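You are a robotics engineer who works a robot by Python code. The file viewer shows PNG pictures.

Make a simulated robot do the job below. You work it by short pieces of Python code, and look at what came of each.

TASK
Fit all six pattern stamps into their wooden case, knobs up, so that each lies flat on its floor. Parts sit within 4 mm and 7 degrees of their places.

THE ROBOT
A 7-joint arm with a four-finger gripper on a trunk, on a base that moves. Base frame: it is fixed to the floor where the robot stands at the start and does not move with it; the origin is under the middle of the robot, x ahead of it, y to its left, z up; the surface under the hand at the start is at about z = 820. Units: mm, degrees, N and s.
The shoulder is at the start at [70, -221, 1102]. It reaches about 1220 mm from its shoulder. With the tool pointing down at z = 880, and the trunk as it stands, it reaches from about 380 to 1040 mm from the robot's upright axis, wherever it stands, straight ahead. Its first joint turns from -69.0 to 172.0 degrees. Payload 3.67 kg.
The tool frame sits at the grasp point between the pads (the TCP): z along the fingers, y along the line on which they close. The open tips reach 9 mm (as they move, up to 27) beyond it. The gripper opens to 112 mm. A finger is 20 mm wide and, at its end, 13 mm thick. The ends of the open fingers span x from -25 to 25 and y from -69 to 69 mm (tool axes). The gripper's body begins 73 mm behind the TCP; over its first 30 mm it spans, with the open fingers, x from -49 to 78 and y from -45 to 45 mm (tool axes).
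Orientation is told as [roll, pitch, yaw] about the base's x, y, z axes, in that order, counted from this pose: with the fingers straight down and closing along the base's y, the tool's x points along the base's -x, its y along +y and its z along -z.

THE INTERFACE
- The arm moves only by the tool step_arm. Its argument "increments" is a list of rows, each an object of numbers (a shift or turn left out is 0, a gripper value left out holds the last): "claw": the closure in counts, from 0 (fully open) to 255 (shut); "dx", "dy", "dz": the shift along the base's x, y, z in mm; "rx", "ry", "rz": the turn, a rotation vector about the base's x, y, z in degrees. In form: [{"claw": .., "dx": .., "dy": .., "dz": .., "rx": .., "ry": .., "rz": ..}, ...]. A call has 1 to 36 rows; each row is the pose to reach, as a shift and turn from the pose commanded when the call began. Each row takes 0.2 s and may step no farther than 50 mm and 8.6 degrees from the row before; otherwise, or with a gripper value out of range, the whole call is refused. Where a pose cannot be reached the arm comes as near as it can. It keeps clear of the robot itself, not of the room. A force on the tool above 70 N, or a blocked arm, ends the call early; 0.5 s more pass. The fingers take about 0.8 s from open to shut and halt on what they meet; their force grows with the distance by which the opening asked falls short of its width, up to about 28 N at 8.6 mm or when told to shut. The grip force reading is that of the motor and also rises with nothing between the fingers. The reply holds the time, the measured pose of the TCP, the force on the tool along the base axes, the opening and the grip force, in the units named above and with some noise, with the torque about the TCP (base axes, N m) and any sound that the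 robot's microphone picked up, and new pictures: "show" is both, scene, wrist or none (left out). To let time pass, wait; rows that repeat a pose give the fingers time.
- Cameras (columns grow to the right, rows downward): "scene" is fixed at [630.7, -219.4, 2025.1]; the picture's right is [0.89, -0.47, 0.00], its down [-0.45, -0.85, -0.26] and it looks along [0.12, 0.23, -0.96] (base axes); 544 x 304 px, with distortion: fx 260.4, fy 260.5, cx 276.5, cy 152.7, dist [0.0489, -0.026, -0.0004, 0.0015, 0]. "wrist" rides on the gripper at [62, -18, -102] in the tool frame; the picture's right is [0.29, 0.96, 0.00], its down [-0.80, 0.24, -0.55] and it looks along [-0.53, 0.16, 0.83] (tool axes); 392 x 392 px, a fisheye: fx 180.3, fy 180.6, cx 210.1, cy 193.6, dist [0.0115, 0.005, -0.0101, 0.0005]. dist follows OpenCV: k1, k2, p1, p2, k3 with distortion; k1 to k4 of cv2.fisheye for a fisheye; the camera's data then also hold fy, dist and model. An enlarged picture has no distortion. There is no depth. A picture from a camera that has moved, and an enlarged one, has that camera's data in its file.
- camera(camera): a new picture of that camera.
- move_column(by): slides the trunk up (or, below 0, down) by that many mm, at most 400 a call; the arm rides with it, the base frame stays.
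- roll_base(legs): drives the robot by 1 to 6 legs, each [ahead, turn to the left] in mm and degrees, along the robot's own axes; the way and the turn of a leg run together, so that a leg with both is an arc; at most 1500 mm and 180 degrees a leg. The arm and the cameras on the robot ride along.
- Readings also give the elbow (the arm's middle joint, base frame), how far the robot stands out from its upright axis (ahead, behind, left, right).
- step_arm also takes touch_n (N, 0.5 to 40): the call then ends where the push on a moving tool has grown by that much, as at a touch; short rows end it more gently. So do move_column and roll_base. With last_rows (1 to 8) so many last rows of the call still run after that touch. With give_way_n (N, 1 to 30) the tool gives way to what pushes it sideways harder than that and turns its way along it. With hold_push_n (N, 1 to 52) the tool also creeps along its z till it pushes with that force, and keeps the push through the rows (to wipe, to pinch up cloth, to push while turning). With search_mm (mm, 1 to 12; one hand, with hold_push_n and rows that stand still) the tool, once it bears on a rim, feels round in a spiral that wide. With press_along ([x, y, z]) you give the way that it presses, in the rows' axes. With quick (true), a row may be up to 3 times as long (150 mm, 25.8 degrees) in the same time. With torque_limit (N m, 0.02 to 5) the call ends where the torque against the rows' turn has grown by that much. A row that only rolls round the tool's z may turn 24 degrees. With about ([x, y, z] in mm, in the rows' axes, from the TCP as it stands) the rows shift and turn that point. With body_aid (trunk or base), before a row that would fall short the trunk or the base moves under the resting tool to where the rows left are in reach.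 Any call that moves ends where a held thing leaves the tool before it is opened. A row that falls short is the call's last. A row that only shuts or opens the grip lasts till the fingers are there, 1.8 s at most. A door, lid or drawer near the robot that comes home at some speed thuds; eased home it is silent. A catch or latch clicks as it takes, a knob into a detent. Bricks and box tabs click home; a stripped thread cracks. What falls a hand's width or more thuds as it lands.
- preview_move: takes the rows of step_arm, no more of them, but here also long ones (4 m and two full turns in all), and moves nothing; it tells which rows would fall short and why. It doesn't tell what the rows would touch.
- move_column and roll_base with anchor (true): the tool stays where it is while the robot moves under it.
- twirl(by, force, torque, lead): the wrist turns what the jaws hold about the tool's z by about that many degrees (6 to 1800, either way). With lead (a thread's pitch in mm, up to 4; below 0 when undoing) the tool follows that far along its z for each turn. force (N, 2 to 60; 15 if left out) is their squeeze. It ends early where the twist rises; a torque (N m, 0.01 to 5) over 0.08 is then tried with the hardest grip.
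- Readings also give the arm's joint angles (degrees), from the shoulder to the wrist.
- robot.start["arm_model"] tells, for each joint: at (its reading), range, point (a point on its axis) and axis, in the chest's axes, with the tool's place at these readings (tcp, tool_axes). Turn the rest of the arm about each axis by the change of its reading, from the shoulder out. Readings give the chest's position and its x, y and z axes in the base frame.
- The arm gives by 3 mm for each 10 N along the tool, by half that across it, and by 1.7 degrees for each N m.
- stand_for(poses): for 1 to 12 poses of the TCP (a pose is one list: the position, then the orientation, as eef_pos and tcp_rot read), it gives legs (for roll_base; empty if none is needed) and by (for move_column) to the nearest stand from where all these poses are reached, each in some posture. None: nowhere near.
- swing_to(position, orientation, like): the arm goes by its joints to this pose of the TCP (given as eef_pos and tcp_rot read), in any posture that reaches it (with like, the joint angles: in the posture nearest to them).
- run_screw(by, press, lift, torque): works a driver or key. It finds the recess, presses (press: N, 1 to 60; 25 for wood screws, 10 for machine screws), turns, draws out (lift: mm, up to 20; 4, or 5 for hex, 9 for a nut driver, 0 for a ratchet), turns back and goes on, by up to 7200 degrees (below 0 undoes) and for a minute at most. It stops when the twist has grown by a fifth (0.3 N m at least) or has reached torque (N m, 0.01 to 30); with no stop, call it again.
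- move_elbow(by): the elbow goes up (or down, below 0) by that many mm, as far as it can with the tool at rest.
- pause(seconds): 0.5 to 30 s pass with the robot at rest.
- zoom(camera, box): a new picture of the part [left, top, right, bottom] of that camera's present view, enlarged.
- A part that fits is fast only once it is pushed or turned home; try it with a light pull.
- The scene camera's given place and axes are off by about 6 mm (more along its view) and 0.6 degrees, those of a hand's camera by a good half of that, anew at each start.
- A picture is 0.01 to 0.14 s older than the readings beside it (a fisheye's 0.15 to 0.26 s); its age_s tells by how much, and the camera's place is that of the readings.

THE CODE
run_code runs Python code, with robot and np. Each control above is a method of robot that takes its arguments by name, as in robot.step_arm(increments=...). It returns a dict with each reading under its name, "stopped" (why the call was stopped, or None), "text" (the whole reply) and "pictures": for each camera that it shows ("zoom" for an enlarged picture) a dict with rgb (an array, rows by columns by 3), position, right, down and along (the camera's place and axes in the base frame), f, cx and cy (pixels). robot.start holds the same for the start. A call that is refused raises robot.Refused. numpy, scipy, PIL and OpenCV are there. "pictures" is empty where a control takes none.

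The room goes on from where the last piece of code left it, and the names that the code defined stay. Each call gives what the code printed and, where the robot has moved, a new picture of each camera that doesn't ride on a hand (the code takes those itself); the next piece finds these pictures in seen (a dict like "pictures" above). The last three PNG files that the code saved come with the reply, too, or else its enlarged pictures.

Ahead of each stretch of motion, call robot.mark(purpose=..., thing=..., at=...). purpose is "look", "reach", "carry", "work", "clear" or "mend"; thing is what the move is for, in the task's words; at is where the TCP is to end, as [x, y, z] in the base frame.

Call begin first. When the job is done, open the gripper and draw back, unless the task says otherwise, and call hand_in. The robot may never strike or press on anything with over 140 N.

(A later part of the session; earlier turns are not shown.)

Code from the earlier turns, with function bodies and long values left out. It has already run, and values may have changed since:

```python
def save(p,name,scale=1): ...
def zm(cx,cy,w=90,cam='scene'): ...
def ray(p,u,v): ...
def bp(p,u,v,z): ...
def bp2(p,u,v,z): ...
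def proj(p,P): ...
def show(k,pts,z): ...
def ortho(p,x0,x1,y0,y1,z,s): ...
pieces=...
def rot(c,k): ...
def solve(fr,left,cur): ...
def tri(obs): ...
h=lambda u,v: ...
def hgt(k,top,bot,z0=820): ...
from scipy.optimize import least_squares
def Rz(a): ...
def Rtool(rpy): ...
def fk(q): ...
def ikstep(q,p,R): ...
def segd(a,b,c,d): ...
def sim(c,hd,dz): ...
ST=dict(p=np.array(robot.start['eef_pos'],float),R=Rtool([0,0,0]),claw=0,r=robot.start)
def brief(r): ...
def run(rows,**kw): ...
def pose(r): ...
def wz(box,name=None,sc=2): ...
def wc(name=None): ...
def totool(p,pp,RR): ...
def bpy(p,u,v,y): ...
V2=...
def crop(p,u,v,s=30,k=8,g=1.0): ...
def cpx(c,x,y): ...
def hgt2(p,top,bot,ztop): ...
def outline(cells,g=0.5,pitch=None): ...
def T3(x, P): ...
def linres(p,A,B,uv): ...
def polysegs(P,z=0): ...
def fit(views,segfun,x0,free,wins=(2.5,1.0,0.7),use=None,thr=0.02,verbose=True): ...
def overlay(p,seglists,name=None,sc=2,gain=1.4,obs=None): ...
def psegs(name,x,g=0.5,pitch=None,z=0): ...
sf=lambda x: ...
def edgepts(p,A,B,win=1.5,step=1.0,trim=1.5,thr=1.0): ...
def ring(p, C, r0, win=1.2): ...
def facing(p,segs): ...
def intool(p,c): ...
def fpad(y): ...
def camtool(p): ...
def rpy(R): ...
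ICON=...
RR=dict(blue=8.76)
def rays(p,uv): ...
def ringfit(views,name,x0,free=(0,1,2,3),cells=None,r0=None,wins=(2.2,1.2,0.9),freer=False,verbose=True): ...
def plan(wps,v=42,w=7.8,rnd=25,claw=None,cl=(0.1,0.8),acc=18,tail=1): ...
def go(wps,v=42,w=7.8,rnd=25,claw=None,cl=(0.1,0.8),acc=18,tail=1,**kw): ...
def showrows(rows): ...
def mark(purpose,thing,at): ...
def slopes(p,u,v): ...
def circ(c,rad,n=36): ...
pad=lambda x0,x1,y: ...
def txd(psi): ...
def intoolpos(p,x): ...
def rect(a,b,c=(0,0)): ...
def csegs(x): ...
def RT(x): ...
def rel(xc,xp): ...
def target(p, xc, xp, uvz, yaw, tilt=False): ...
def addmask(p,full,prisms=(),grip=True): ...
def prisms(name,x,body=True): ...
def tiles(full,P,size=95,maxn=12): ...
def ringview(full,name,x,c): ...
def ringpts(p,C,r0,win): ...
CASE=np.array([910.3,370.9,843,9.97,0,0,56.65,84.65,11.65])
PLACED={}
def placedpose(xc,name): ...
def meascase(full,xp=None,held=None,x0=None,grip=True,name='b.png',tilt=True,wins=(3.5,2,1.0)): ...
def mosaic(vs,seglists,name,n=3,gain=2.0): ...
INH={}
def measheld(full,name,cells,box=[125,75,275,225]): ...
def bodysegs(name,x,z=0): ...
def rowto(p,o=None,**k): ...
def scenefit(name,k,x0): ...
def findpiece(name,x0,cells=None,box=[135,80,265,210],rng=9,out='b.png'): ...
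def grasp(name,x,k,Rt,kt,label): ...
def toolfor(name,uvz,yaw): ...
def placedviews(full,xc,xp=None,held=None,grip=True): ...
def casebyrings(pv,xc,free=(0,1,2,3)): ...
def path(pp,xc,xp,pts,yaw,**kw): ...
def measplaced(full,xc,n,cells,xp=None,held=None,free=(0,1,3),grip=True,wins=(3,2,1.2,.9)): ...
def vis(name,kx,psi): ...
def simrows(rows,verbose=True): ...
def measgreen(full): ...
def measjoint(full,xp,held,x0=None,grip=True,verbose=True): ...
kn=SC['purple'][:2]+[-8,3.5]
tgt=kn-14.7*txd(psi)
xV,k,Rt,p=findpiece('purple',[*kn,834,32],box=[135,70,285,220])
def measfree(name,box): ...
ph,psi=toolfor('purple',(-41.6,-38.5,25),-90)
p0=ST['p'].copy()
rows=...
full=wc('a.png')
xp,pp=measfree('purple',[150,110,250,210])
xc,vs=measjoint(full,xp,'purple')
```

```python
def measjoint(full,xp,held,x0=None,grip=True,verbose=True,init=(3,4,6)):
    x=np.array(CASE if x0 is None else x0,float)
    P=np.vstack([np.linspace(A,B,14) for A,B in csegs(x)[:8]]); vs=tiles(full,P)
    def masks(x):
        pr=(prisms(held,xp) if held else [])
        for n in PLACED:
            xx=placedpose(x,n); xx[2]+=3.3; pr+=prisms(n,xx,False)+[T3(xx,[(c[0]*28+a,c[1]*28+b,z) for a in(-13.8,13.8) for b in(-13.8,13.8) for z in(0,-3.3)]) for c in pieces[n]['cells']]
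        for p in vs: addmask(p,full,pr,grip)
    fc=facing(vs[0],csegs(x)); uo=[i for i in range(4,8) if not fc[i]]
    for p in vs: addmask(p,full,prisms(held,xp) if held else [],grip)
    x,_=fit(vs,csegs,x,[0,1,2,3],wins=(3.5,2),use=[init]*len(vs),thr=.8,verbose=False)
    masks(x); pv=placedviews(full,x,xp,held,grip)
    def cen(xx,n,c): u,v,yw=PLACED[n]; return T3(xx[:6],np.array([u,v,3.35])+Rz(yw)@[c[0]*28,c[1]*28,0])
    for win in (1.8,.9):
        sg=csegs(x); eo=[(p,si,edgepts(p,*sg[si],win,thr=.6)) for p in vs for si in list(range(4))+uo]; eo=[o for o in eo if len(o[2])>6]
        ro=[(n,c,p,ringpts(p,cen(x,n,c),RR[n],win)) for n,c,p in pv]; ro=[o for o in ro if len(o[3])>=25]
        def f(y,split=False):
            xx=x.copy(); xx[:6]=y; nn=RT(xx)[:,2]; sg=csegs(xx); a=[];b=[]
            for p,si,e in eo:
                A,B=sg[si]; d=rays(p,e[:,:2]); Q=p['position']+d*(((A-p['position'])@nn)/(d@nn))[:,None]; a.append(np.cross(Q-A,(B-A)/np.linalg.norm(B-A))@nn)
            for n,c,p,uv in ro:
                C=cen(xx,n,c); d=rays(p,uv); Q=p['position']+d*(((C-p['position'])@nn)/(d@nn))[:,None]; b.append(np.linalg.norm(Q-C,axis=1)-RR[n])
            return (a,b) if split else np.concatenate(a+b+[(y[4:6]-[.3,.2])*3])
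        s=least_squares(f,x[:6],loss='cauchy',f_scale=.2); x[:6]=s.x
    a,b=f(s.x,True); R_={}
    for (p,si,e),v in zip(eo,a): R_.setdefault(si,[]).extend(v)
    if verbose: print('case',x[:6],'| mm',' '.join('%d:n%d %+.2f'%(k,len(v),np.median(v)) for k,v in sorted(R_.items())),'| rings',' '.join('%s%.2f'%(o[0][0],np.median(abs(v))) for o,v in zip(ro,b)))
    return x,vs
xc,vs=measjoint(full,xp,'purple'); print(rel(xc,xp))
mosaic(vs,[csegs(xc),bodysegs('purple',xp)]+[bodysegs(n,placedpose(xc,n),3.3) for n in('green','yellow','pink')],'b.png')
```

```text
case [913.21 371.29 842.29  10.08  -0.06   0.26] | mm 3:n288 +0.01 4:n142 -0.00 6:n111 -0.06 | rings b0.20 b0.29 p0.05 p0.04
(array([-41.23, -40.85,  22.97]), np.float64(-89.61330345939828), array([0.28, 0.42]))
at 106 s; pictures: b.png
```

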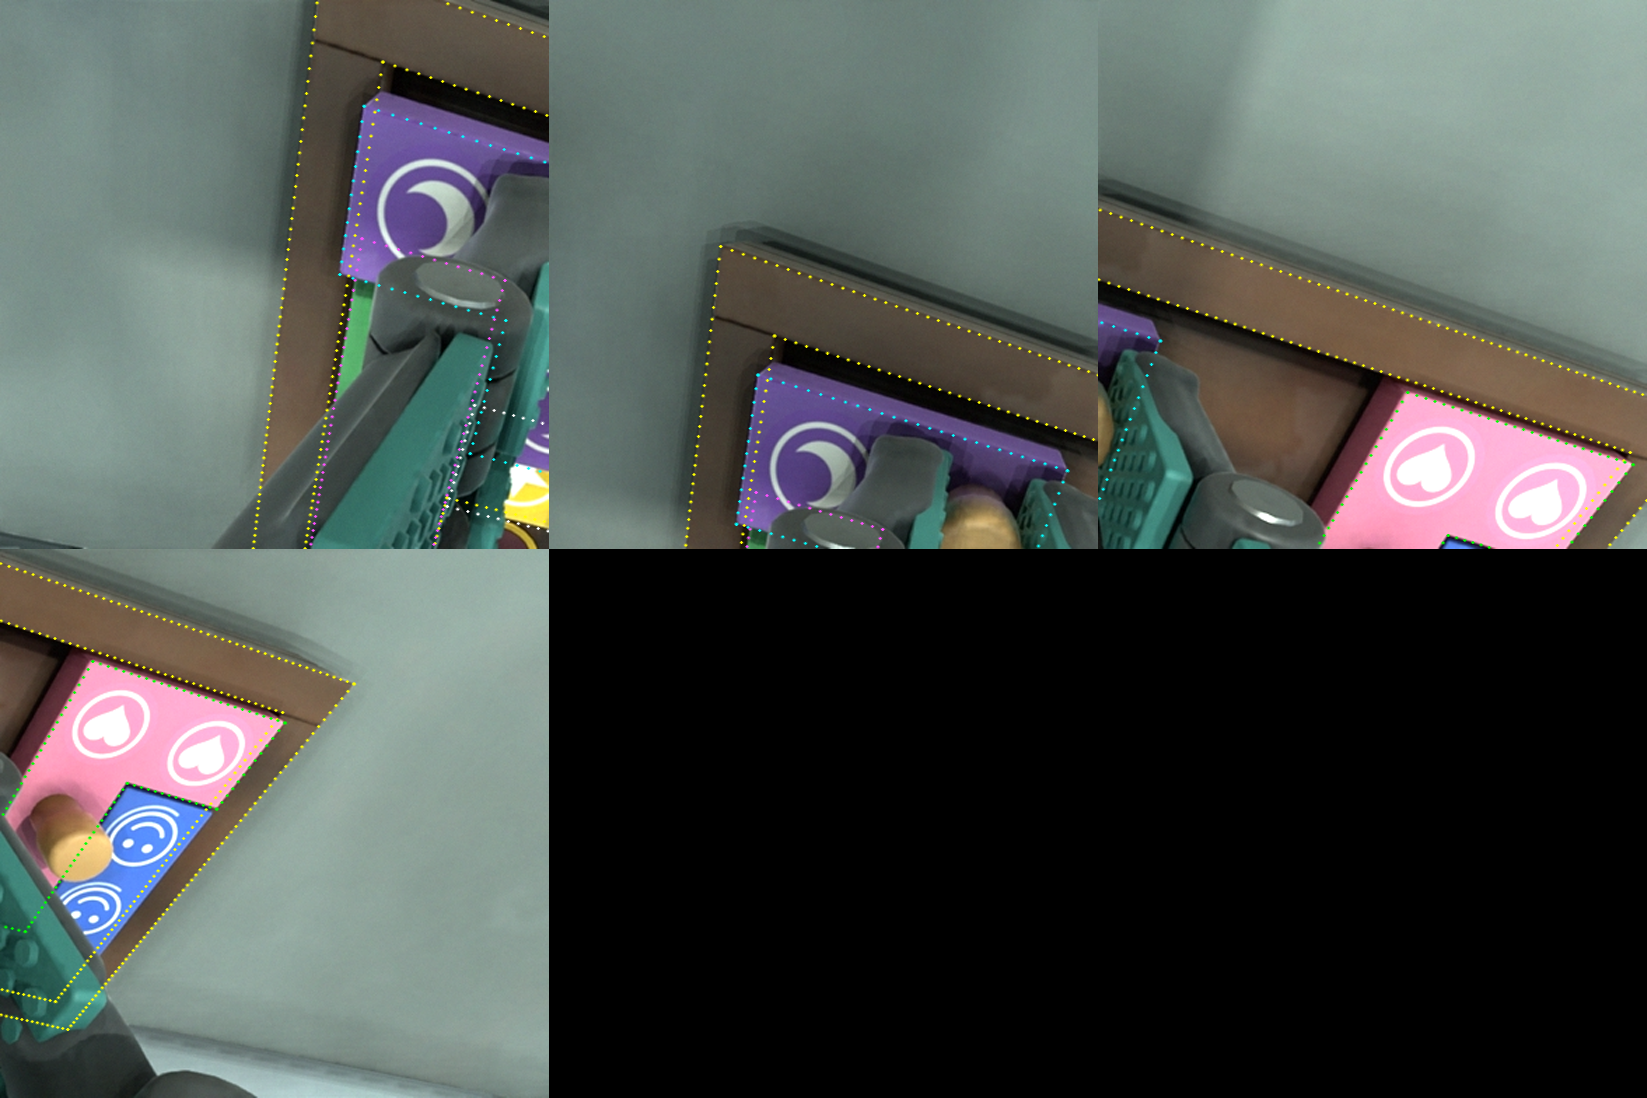

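```python
CASE[:4]=xc[:4]
rows=path(pp,xc,xp,[(-41.65,-40.3,20),(-41.65,-40.3,12),(-41.65,-40.6,7),(-41.7,-43.0,4.2)],-90,v=4,w=1,rnd=.7,acc=3); print(len(rows))
r=run(rows,touch_n=5)
full=wc('a.png'); xp,pp=measfree('purple',[150,110,250,210]); xc,vs=measjoint(full,xp,'purple'); print(rel(xc,xp))
```

```text
8
t 107.4 pos [893.0, 325.3, 877.4] rot [0.1, 0.5, 10.0] F [-0.5, 0.5, -0.3] T [0.01, 0.02, 0.02] w 16.0 g 28.0 | stop None
   q [115.8, -2.3, -7.0, 99.6, 24.2, -18.2, -0.9] elb [718.0, 278.0, 1545.6] cmd [894.79 324.69 877.48]
purple [876.79 322.81 846.91 -80.07   0.16   0.84] r 8.76 [((1, 0), 50, 0.007), ((0, 1), 33, 0.015)]
   in tool (array([14.14, -0.11, 29.06]), np.float64(-90.01172802883625))
case [909.97 371.38 842.05  10.09  -0.1    0.23] | mm 3:n176 -0.13 4:n129 +0.00 6:n110 -0.02 | rings b0.20 b0.29 p0.07 p0.07
(array([-41.19, -42.02,   4.65]), np.float64(-90.16043697612992), array([0.36, 0.56]))
at 107 s; pictures: scene, a.png
```

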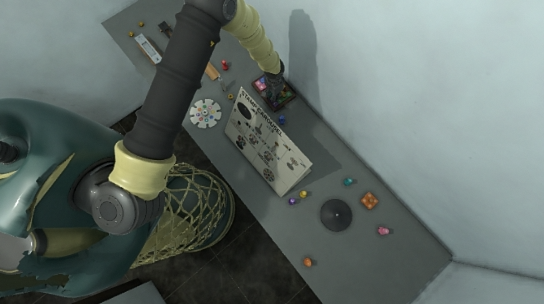

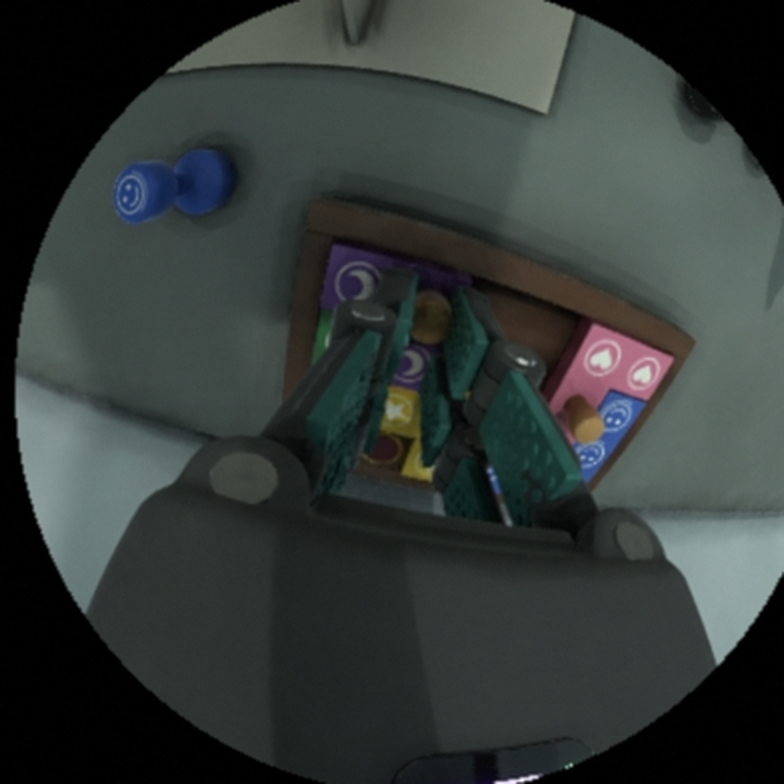

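```python
p1,_=target(pp,xc,xp,(-41.4,-43.1,3.9),-90)
r=run([rowto(p1)])
mark('clear','purple pattern stamp',ST['p']+[0,0,36])
r=run([dict(claw=205,dz=.3),dict(claw=180,dz=1.8)])
full=wc('a.png'); xq,_=measfree('purple',[150,110,250,210]); xc,vs=measjoint(full,xq,'purple'); print(rel(xc,xq))
u,y,_=rel(xc,xq); PLACED['purple']=(u[0],u[1],y); CASE[:4]=xc[:4]
O=V2['orange']; cs=[ring(O,bp2(O,u,v,832.5),6.8,1.0) for u,v in [(336,212),(413,280),(363,412),(289,352)]]
for c in cs: print(c)
cc=np.array([c[0] for c in cs]); print(cc.mean(0),np.linalg.norm(cc-np.roll(cc,1,0),axis=1))
xo,_=fit([O],lambda x:psegs('orange',x[:4],x[4]),[*(cc.mean(0)[:2]-(Rz(14)@[14,14,0])[:2]),832.5,14,.5],[0,1,3,4]); print(T3(xo[:4],[14,14,0]))
```

```text
t 108.0 pos [892.1, 324.9, 877.5] rot [0.1, 0.3, 10.0] F [0.0, 3.0, 1.1] T [0.06, -0.04, -0.02] w 16.0 g 27.7 | stop None
   q [115.8, -2.1, -6.9, 99.7, 24.2, -18.0, -1.1] elb [719.9, 279.8, 1544.0] cmd [894.77 323.62 876.73]
t 109.1 pos [893.7, 324.6, 876.7] rot [0.2, 0.3, 9.9] F [-1.0, 0.6, 0.9] T [-0.01, -0.01, -0.02] w 33.2 g 0.0 | stop None
   q [115.8, -1.9, -6.9, 99.6, 24.2, -18.1, -1.1] elb [719.6, 281.2, 1546.4] cmd [894.77 323.62 878.53]
purple [878.79 321.94 846.88 -80.16   0.11   1.03] r 8.76 [((1, 0), 23, 0.026), ((0, 1), 90, 0.018)]
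   in tool (array([15.09,  0.97, 29.6 ]), np.float64(-90.09286750921575))
case [913.1  371.67 843.08  10.23  -0.01   0.29] | mm 3:n181 -0.00 4:n121 -0.02 6:n112 -0.06 | rings b0.23 b0.21 p0.08 p0.02
(array([-42.62, -42.84,   3.62]), np.float64(-90.39764769740242), array([0.25, 0.71]))
(array([1063.32, -331.02,  832.5 ]), np.float64(6.456667872562571), 63, np.float64(0.019709724243849536))
(array([1032.31, -338.83,  832.5 ]), np.float64(6.45215244464773), 55, np.float64(0.02220340057930148))
(array([1024.52, -307.74,  832.5 ]), np.float64(6.435097965882968), 51, np.float64(0.022153286817277795))
(array([1055.54, -299.91,  832.5 ]), np.float64(6.448177031193882), 55, np.float64(0.018668116484461095))
[1043.92 -319.38  832.5 ] [32.07 31.97 32.05 31.99]
fit [1033.7  -336.25  832.5    14.16    0.39] | px res: 0.0:n53 +0.0 0.1:n53 -0.1 0.2:n53 +0.1 0.3:n53 -0.1
[1043.85 -319.25  832.5 ]
at 109 s; pictures: scene, a.png
```

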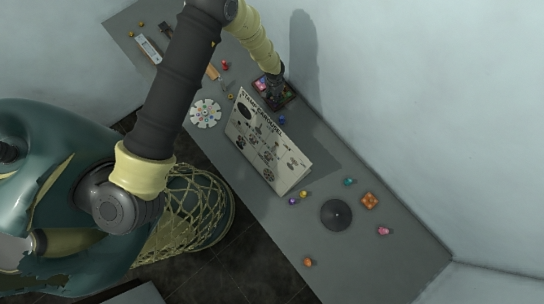

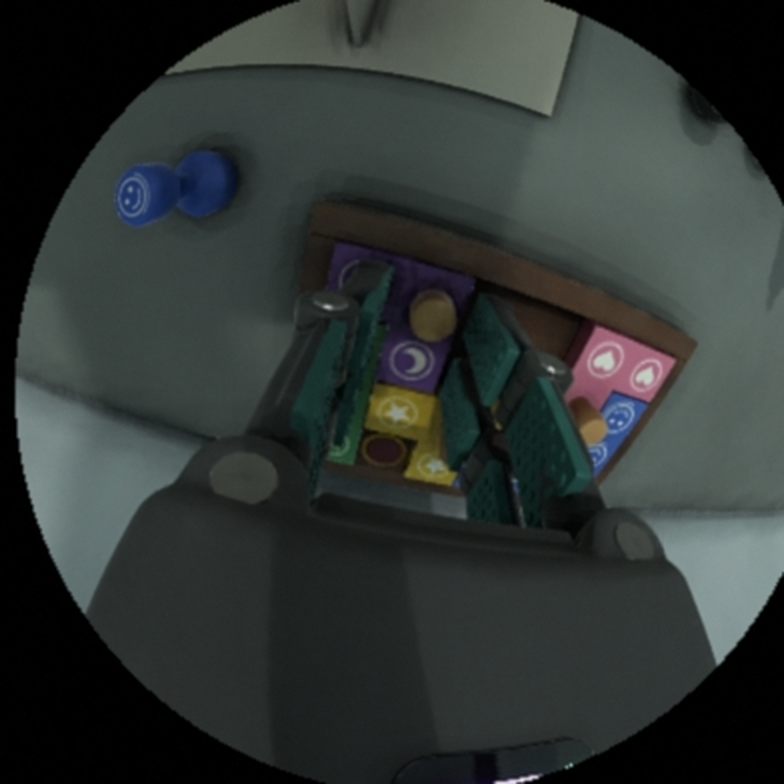

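```python
a_,b_=.5-16/28,.5+16/28; ICON['orange']=[(a_,a_),(b_,a_),(a_,b_),(b_,b_)]; RR['orange']=6.45
kn=np.array([1044.3,-318.5]); psi=-4; tgt=kn-10.5*txd(psi); p0=ST['p'].copy(); o0=rpy(ST['R'])
mark('reach','orange pattern stamp',[*tgt,864])
rows=plan([(p0+[0,0,38],o0),((925,255,955),(0,0,8)),((990,-20,960),(0,0,2)),((tgt[0]-8,tgt[1]+35,945),(0,0,psi)),((tgt[0]+1,tgt[1]-1,899),(0,0,psi))],v=45,rnd=13,acc=14,tail=2)
rows.append(dict(rows[-1])); simrows(rows,False)
r=run(rows)
xO,k,Rt,p=findpiece('orange',[*(kn-(Rz(14.15)@[14,14,0])[:2]),834,14.15],box=[160,85,270,195])
ringfit([p],'orange',xO,freer=True,wins=(1.2,.7));
```

```text
rows 23 min forearm axis 137, hand-sign 55, wall 44
t 114.8 pos [1054.7, -317.2, 899.3] rot [-0.2, 0.0, -3.7] F [0.6, 0.5, -0.6] T [-0.01, 0.01, -0.01] w 33.2 g 0.0 | stop None
   q [123.4, 46.9, -32.5, 79.6, 10.5, -32.3, -26.5] elb [792.4, -161.0, 1515.5] cmd [1055.77 -320.23  899.  ]
orange [1031.83 -332.64  831.33   13.99    0.      0.  ] r 6.45 [((-0.0714285714285714, -0.0714285714285714), 90, 0.035), ((1.0714285714285714, -0.0714285714285714), 90, 0.03), ((-0.0714285714285714, 1.0714285714285714), 90, 0.035), ((1.0714285714285714, 1.0714285714285714), 76, 0.031)]
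score 13.8 knob in tool [12.82  1.6  65.87] tool yaw -3.72
orange [1031.87 -332.63  831.21   13.99    0.      0.  ] r 6.49 [((-0.0714285714285714, -0.0714285714285714), 90, 0.009), ((1.0714285714285714, -0.0714285714285714), 90, 0.011), ((-0.0714285714285714, 1.0714285714285714), 90, 0.009), ((1.0714285714285714, 1.0714285714285714), 74, 0.013)]
at 115 s; pictures: scene, a.png, b.png
```

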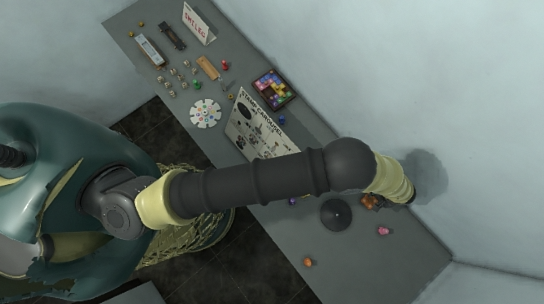

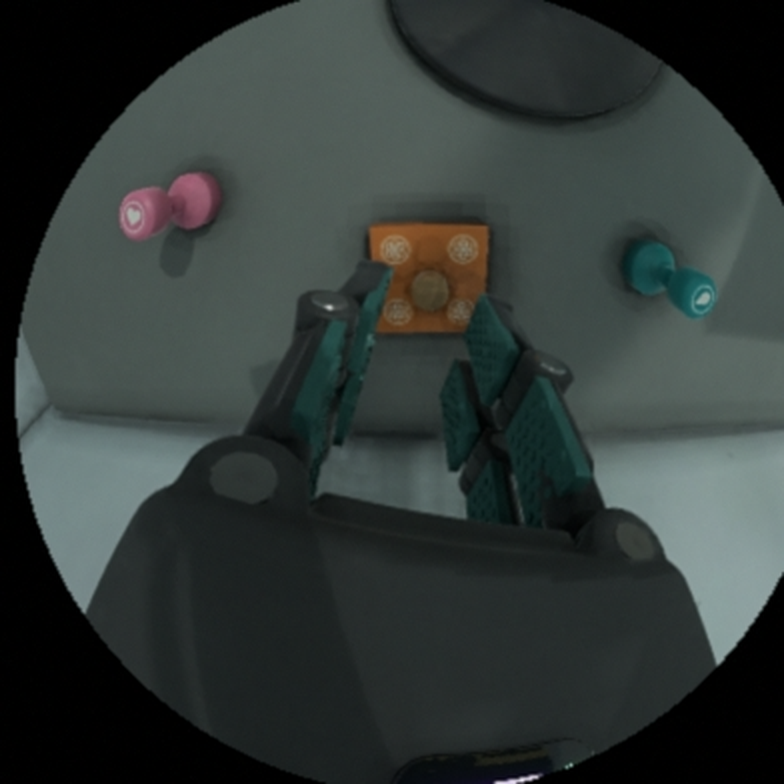

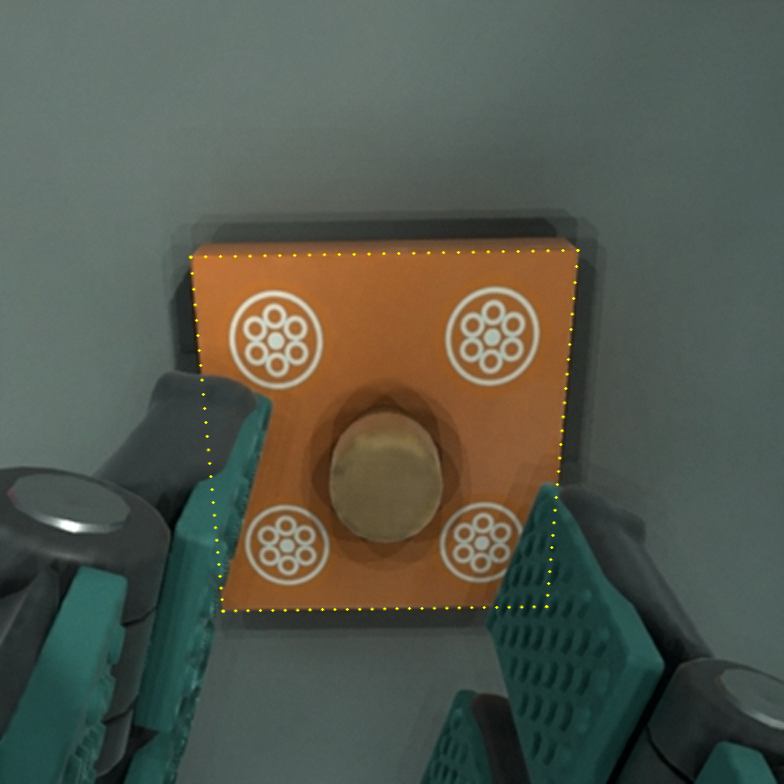

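```python
RR['orange']=6.49
def scenecheck(name='c.png'):
    p=zm(274,90); x,_=fit([p],csegs,[920.3,367.5,839.5,9.84,0,0,56.74,84.76,11.74],[0,1,3],wins=(2,1.2),use=[[5,6,4,7]],verbose=False); print('case',x[:4])
    out={}
    for n in PLACED:
        x0=placedpose(x,n); x0[2]+=3.35; xx=ringfit([p],n,x0,free=(0,1,3),wins=(2,1.3),verbose=False); u,y,_=rel(x,xx); print('  ',n,u[:2],'%.2f'%y,'was',np.array(PLACED[n])); out[n]=xx
    overlay(p,[],name,gain=1.3); return p,x,out
scenecheck();
r=grasp('orange',xO,k,Rt,(10.8,-.2,30.5),'orange pattern stamp')
def measorange(full):
    p=wz([172,100,262,190]); addmask(p,full); pt,Rt=camtool(p); k,dy=INH['orange']; x=np.r_[pt+Rt@k,rpy(Rt)[2]+dy,0,0]; cells=[ICON['orange'][0],ICON['orange'][2]]
    x=ringfit([p],'orange',x,cells=cells,wins=(1.3,1.1,.7),verbose=False); x=ringfit([p],'orange',x,cells=cells,free=range(6),wins=(.6,))
    INH['orange']=(Rt.T@(x[:3]-pt),x[3]-rpy(Rt)[2]); print('   knob in tool',Rt.T@(T3(x,[14,14,0])-pt),INH['orange'][1]); return x,p
full=wc('a.png'); xp,pp=measorange(full); overlay(pp,[bodysegs('orange',xp)],'b.png',gain=1.6);
```

```text
case [920.97 367.88 839.5    9.93]
   blue [42.85 70.9 ] -180.00 was [ 42.89  70.12 179.68]
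   pink [-13.61  42.92] -179.89 was [ -13.52   42.76 -179.9 ]
   yellow [ 14.83 -13.68] -89.97 was [ 14.68 -13.72 -89.98]
   green [ 14.73 -70.06] 0.44 was [ 14.71 -69.38  -0.14]
   purple [-42.32 -42.86] -90.17 was [-42.62 -42.84 -90.4 ]
t 117.9 pos [1054.2, -317.9, 864.1] rot [0.0, 0.3, -3.6] F [-0.2, 0.7, -0.2] T [-0.02, 0.03, 0.02] w 15.8 g 27.1 | stop None
   q [119.0, 48.7, -28.9, 77.4, 10.5, -31.3, -26.5] elb [801.6, -166.2, 1484.6] cmd [1053.92 -318.43  863.62]
orange [1031.11 -335.16  835.54   13.83    0.22    0.17] r 6.49 [((-0.0714285714285714, -0.0714285714285714), 51, 0.005), ((-0.0714285714285714, 1.0714285714285714), 75, 0.008)]
   knob in tool [11.58 -0.07 27.06] 17.512800879031428
at 118 s; pictures: scene, c.png, a.png, b.png
```

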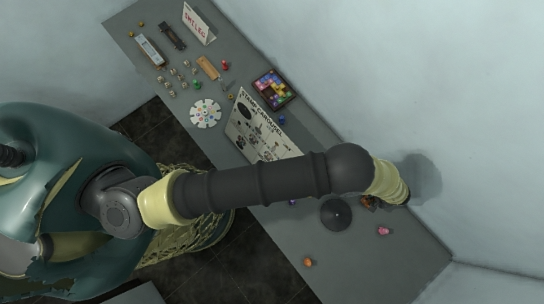

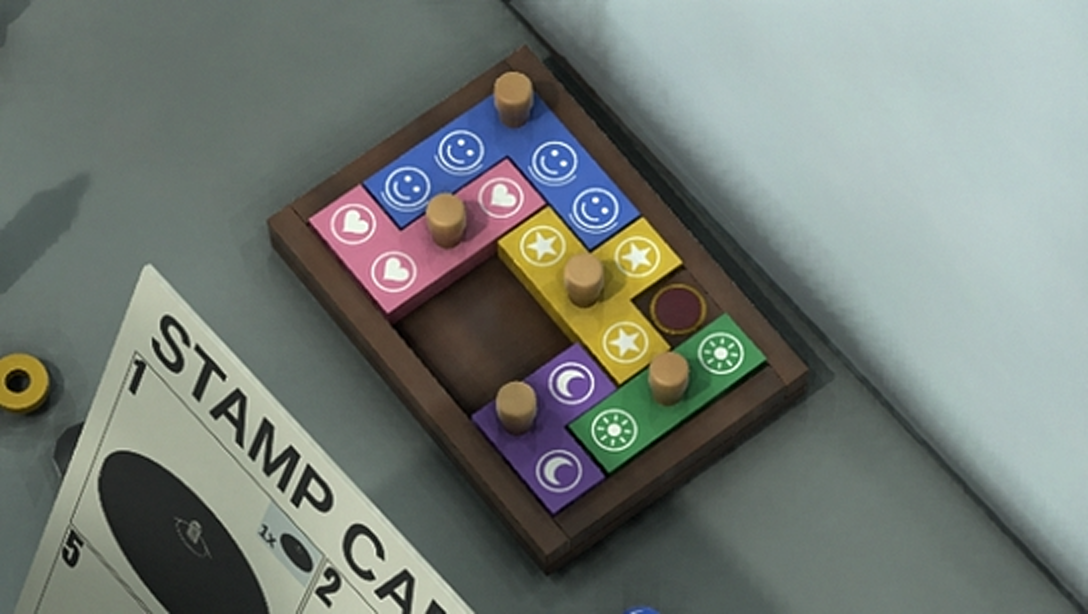

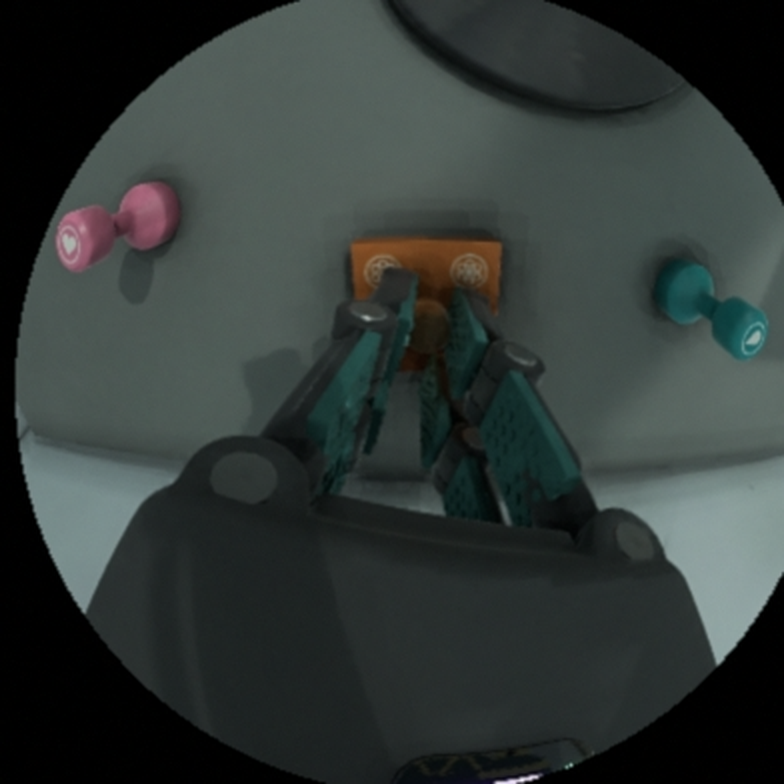

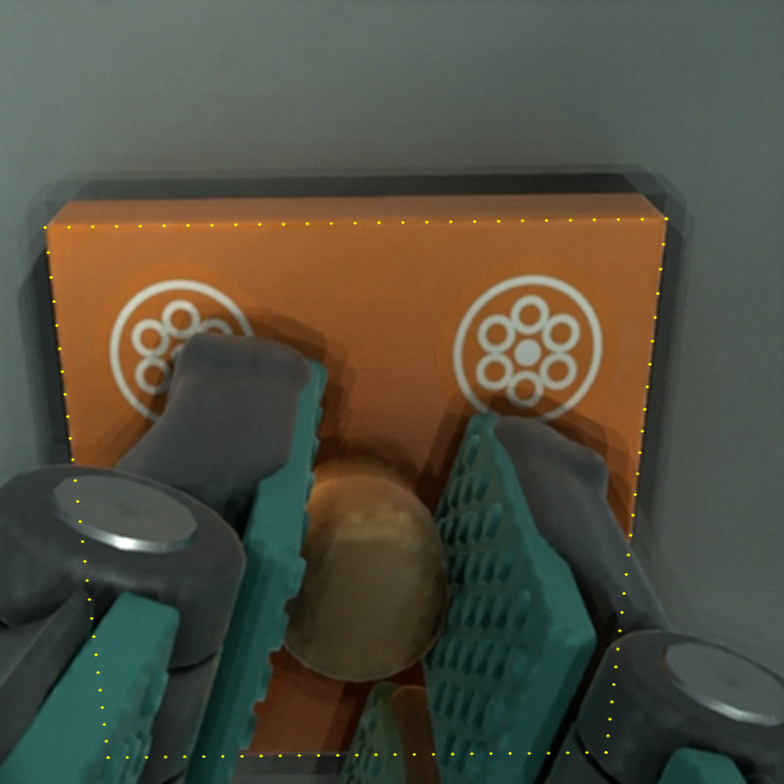

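```python
PLACED.update(blue=(42.85,70.9,180),pink=(-13.58,42.88,180.1),yellow=(14.8,-13.7,-90),green=(14.73,-70.06,.4),purple=(-42.4,-42.85,-90.2))
CASE[:4]=[912.3,371.3,842.5,10.08]
ph,psi=toolfor('orange',(-41.6,-14,28),0); print(ph,psi)
mark('carry','orange pattern stamp',toolfor('orange',(-42,-14,3.3),0)[0])
p0=ST['p'].copy()
rows=plan([(p0+[-2,2,52],(0,0,-4)),((1032,-255,960),(0,0,-4)),((985,-20,962),(0,0,-5)),((915,300,950),(0.1,0.1,psi)),(ph+[1.5,-2,38],(0.1,0.1,psi)),(ph+[1.5,-1,0],(0.1,0.1,psi))],v=40,rnd=10,acc=11,tail=2)
rows.append(dict(rows[-1])); simrows(rows,False); showrows(rows[-8:])
```

```text
[896.62 365.04 897.61] -7.432800879031419
rows 27 min forearm axis 151, hand-sign 57, wall 46
[911. 316. 946.] d 957 s 118 yaw -7 
[902. 350. 938.] d 955 s 153 yaw -7 
[898. 363. 923.] d 954 s 166 yaw -7 
[898. 364. 909.] d 954 s 167 yaw -7 
[898. 364. 901.] d 954 s 168 yaw -7 
[898. 364. 898.] d 954 s 168 yaw -7 
[898. 364. 898.] d 954 s 168 yaw -7 
[898. 364. 898.] d 954 s 168 yaw -7
at 118 s; pictures: none, as the robot has not moved
```

```python
r=run(rows)
full=wc('a.png'); xp,pp=measorange(full); xc,vs=measjoint(full,xp,'orange'); print(rel(xc,xp))
mosaic(vs,[csegs(xc),bodysegs('orange',xp)]+[bodysegs(n,placedpose(xc,n),3.3) for n in('purple','yellow','pink')],'b.png')
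```

```text
t 124.3 pos [897.1, 366.2, 897.3] rot [0.0, 0.4, -6.8] F [-0.1, 0.1, -0.7] T [0.05, -0.03, 0.01] w 15.8 g 27.1 | stop None
   q [116.4, -8.2, -9.5, 97.0, 32.6, -23.4, 12.8] elb [684.8, 327.3, 1551.8] cmd [898.12 364.04 897.61]
orange [874.46 351.1  870.73  10.59   0.14   0.15] r 6.49 [((-0.0714285714285714, -0.0714285714285714), 51, 0.005), ((-0.0714285714285714, 1.0714285714285714), 76, 0.005)]
   knob in tool [11.56 -0.06 27.01] 17.498177733070143
case [912.99 371.09 843.95  10.17   0.34   0.32] | mm 3:n212 -0.15 4:n160 +0.00 6:n174 -0.02 | rings b0.04 b0.04 p0.01 p0.02 g0.10 p0.01
(array([-41.57, -12.69,  26.68]), np.float64(0.4168852542303675), array([-0.22, -0.13]))
at 124 s; pictures: scene, a.png, b.png
```

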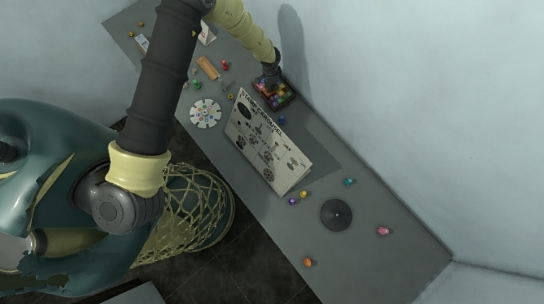

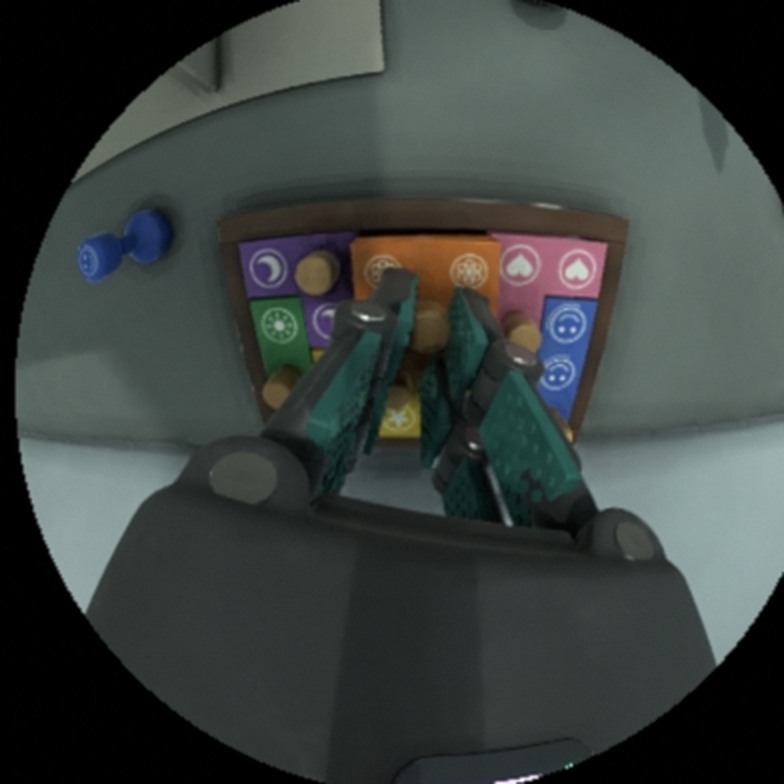

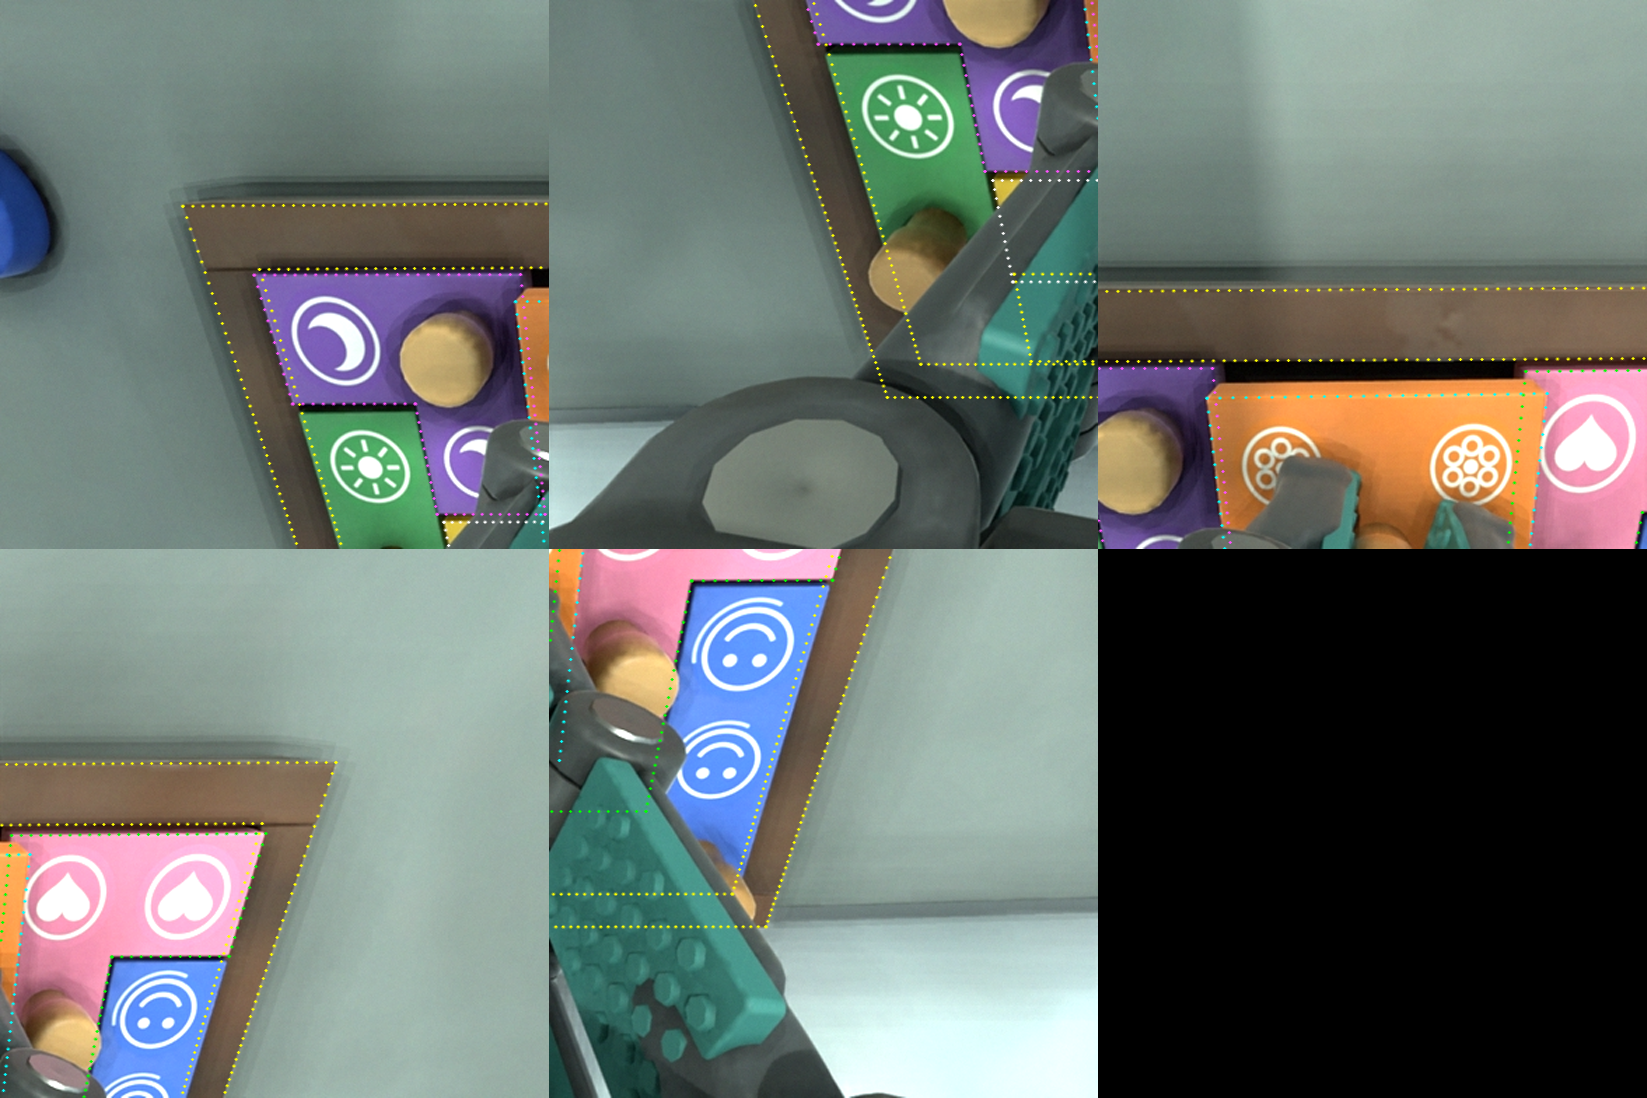

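```python
CASE[:4]=xc[:4]
rows=path(pp,xc,xp,[(-41.85,-14.5,22),(-41.85,-14.5,4.6)],0,v=4,w=1,rnd=.7,acc=3); print(len(rows))
r=run(rows,touch_n=5)
full=wc('a.png'); xp,pp=measorange(full); xc,vs=measjoint(full,xp,'orange'); print(rel(xc,xp))
```

```text
8
t 125.8 pos [898.3, 364.5, 888.8] rot [-0.1, 0.4, -7.4] F [-0.8, 2.0, 0.1] T [0.03, 0.0, -0.01] w 15.8 g 27.9 | stop stopped in row 5: the force on the tool changed by as much as was asked; the commanded pose now lies on the row's line, as far along as the tool got
   q [115.5, -7.8, -9.3, 96.6, 32.8, -22.8, 12.9] elb [690.5, 322.8, 1539.6] cmd [898.3 364.5 888.8]
orange [874.43 348.89 860.34  10.11   0.01   0.03] r 6.49 [((-0.0714285714285714, -0.0714285714285714), 51, 0.006), ((-0.0714285714285714, 1.0714285714285714), 75, 0.004)]
   knob in tool [11.55 -0.1  26.97] 17.46745016349574
case [912.2  372.16 842.31  10.2    0.33   0.22] | mm 3:n204 -0.11 4:n154 -0.01 6:n170 -0.03 | rings b0.05 b0.03 p0.05 p0.02 g0.11 p0.02
(array([-41.34, -16.09,  18.02]), np.float64(-0.09132718903745292), array([-0.35, -0.12]))
at 126 s; pictures: scene, a.png
```

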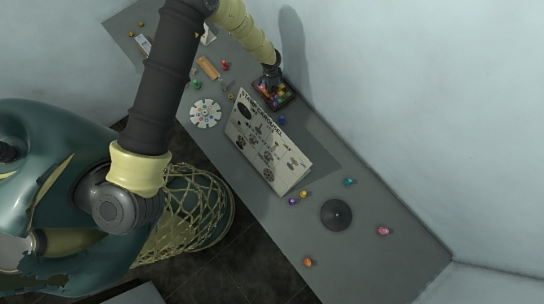

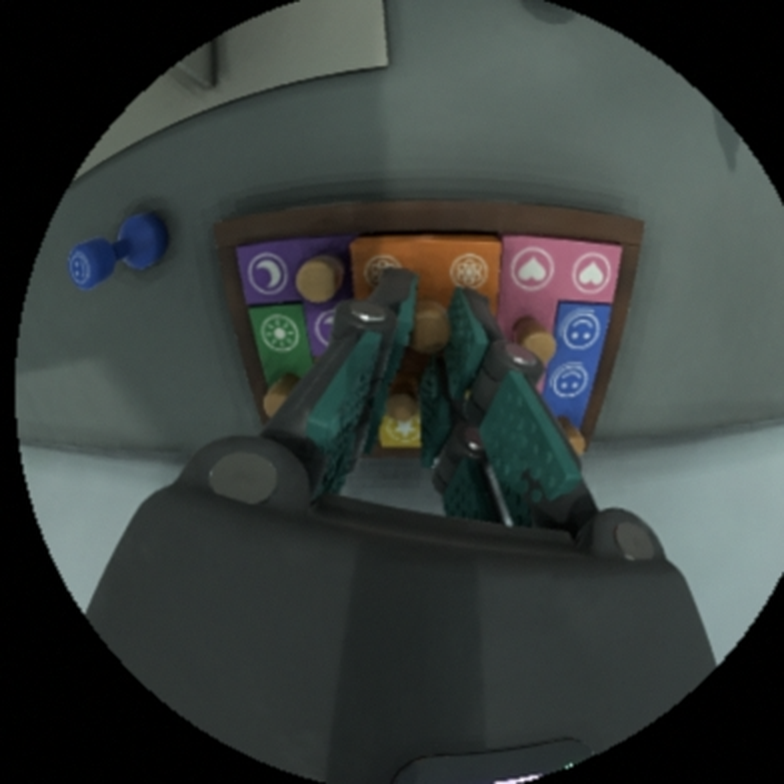

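```python
p1,_=target(pp,xc,xp,(-41.4,-15.9,19.3),0); p2,_=target(pp,xc,xp,(-41.6,-14.0,19.3),0)
r=run([rowto(p1),rowto(p2),rowto(p2)])
full=wc('a.png'); xp,pp=measorange(full); xc,vs=measjoint(full,xp,'orange'); print(rel(xc,xp))
```

```text
t 126.5 pos [896.3, 364.5, 889.9] rot [-0.1, 0.4, -7.4] F [0.0, 0.0, -1.5] T [0.01, -0.02, -0.01] w 15.8 g 28.1 | stop None
   q [115.6, -8.0, -9.3, 96.8, 32.8, -22.8, 13.0] elb [688.8, 325.4, 1546.7] cmd [897.65 366.54 890.1 ]
orange [872.55 349.21 860.91  10.19   0.01   0.14] r 6.49 [((-0.0714285714285714, -0.0714285714285714), 51, 0.004), ((-0.0714285714285714, 1.0714285714285714), 75, 0.005)]
   knob in tool [11.55 -0.1  27.01] 17.495445141889633
case [911.46 372.18 841.76  10.25   0.27   0.24] | mm 3:n203 +0.12 4:n155 -0.04 6:n176 -0.04 | rings b0.04 b0.06 p0.06 p0.02 g0.07 p0.01
(array([-42.43, -15.58,  19.1 ]), np.float64(-0.053429400322649805), array([-0.28, -0.05]))
at 127 s; pictures: scene, a.png
```

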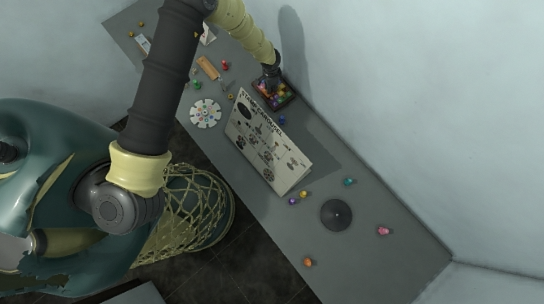

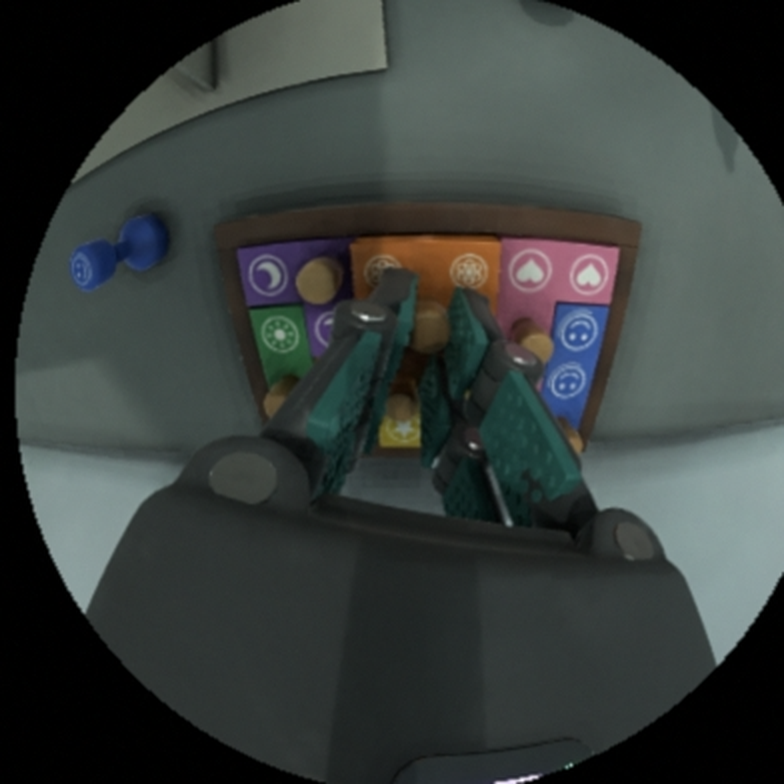

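```python
r=robot.pause(seconds=0.5); brief(r)
full=wc('a.png'); xp,pp=measorange(full); xc,vs=measjoint(full,xp,'orange'); print(rel(xc,xp))
```

```text
t 127.0 pos [896.3, 364.4, 889.8] rot [-0.1, 0.4, -7.4] F [0.6, -0.2, -0.6] T [0.01, 0.0, 0.0] w 15.8 g 28.1 | stop None
   q [115.6, -8.0, -9.3, 96.8, 32.8, -22.8, 13.0] elb [687.7, 324.3, 1544.4] cmd [897.65 366.54 890.1 ]
orange [872.62 349.09 860.83  10.18  -0.02   0.1 ] r 6.49 [((-0.0714285714285714, -0.0714285714285714), 51, 0.005), ((-0.0714285714285714, 1.0714285714285714), 75, 0.007)]
   knob in tool [11.55 -0.1  26.98] 17.48438968491672
case [911.44 371.74 841.58  10.25   0.33   0.24] | mm 3:n204 +0.09 4:n156 -0.04 6:n175 -0.03 | rings b0.02 b0.04 p0.08 p0.02 g0.09 p0.04
(array([-42.29, -15.26,  19.22]), np.float64(-0.06925612912262182), array([-0.37, -0.08]))
at 127 s; pictures: scene, a.png
```

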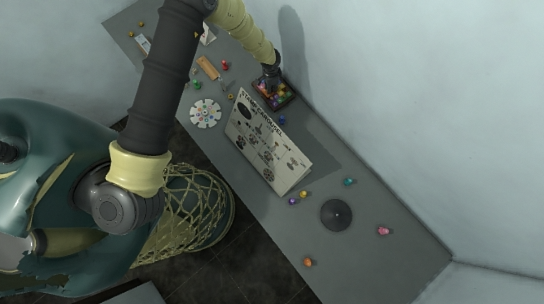

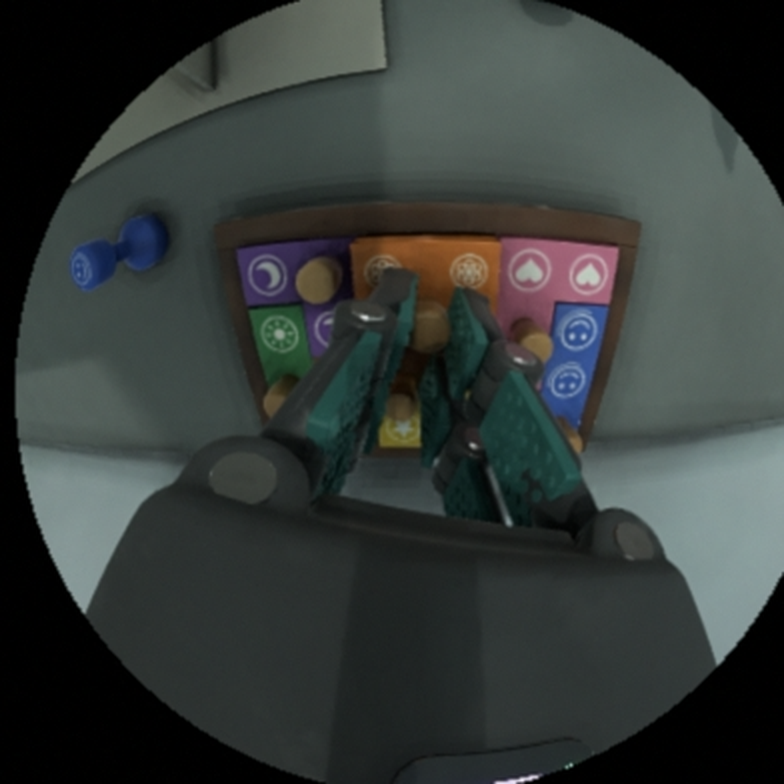

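```python
rows=path(pp,xc,xp,[(-42.0,-13.7,19.0),(-42.0,-13.7,4.8)],0,v=3.5,w=1,rnd=.4,acc=2); print(len(rows))
r=run(rows,touch_n=5)
full=wc('a.png'); xp,pp=measorange(full); xc,vs=measjoint(full,xp,'orange'); print(rel(xc,xp))
```

```text
8
t 128.8 pos [895.3, 367.4, 875.6] rot [-0.1, 0.4, -7.4] F [2.0, -0.2, -1.4] T [0.01, -0.07, -0.04] w 15.8 g 28.1 | stop None
   q [114.2, -8.0, -9.1, 95.9, 32.9, -22.1, 13.2] elb [694.6, 326.4, 1530.9] cmd [897.58 368.24 875.69]
orange [871.89 353.14 847.06  10.12   0.14   0.14] r 6.49 [((-0.0714285714285714, -0.0714285714285714), 51, 0.004), ((-0.0714285714285714, 1.0714285714285714), 75, 0.003)]
   knob in tool [11.55 -0.1  27.03] 17.496104100829566
case [911.66 373.15 843.59  10.31  -0.41   0.24] | mm 3:n132 -0.03 4:n149 -0.01 6:n169 +0.03 | rings b0.11 b0.06 p0.03 p0.18
(array([-42.73, -12.6 ,   3.16]), np.float64(-0.18485856139038517), array([ 0.52, -0.2 ]))
at 129 s; pictures: scene, a.png
```

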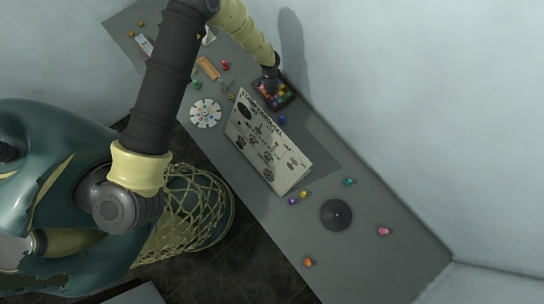

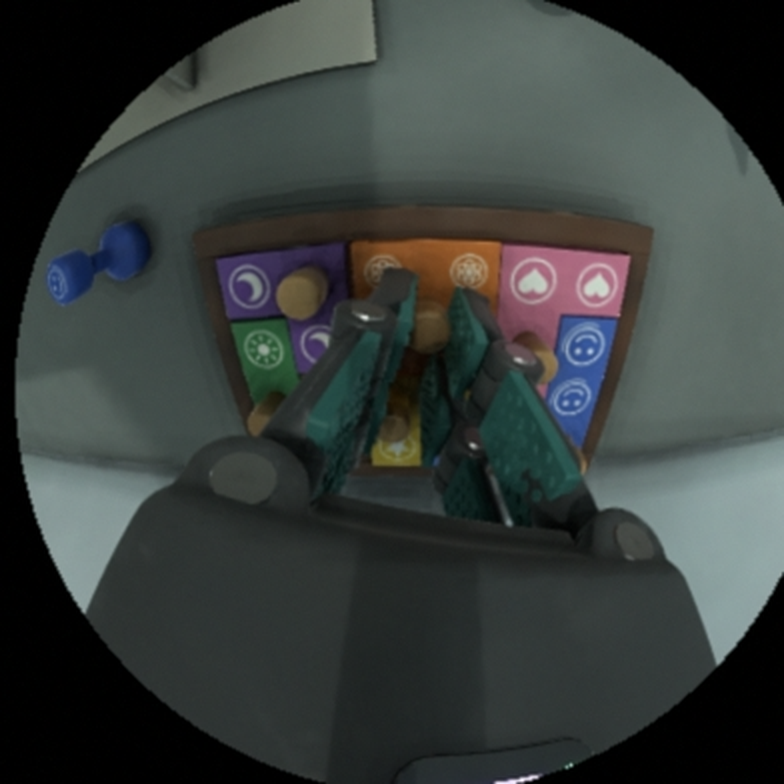

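```python
x0=xc.copy(); x0[4:6]=[.3,.22]; x0[2]=xp[2]-4.5
xc,vs=measjoint(full,xp,'orange',x0); print(rel(xc,xp))
mosaic(vs,[csegs(xc),bodysegs('orange',xp)]+[bodysegs(n,placedpose(xc,n),3.3) for n in('purple','green','pink')],'b.png',gain=1.6)
```

```text
case [911.68 373.32 842.25  10.14   0.29   0.29] | mm 3:n133 -0.67 4:n150 -0.05 6:n175 -0.03 | rings b0.03 b0.03 p0.08 p0.11 g0.15 p0.04
(array([-42.74, -12.83,   4.7 ]), np.float64(-0.020172827763427638), array([-0.18, -0.12]))
at 129 s; pictures: b.png
```

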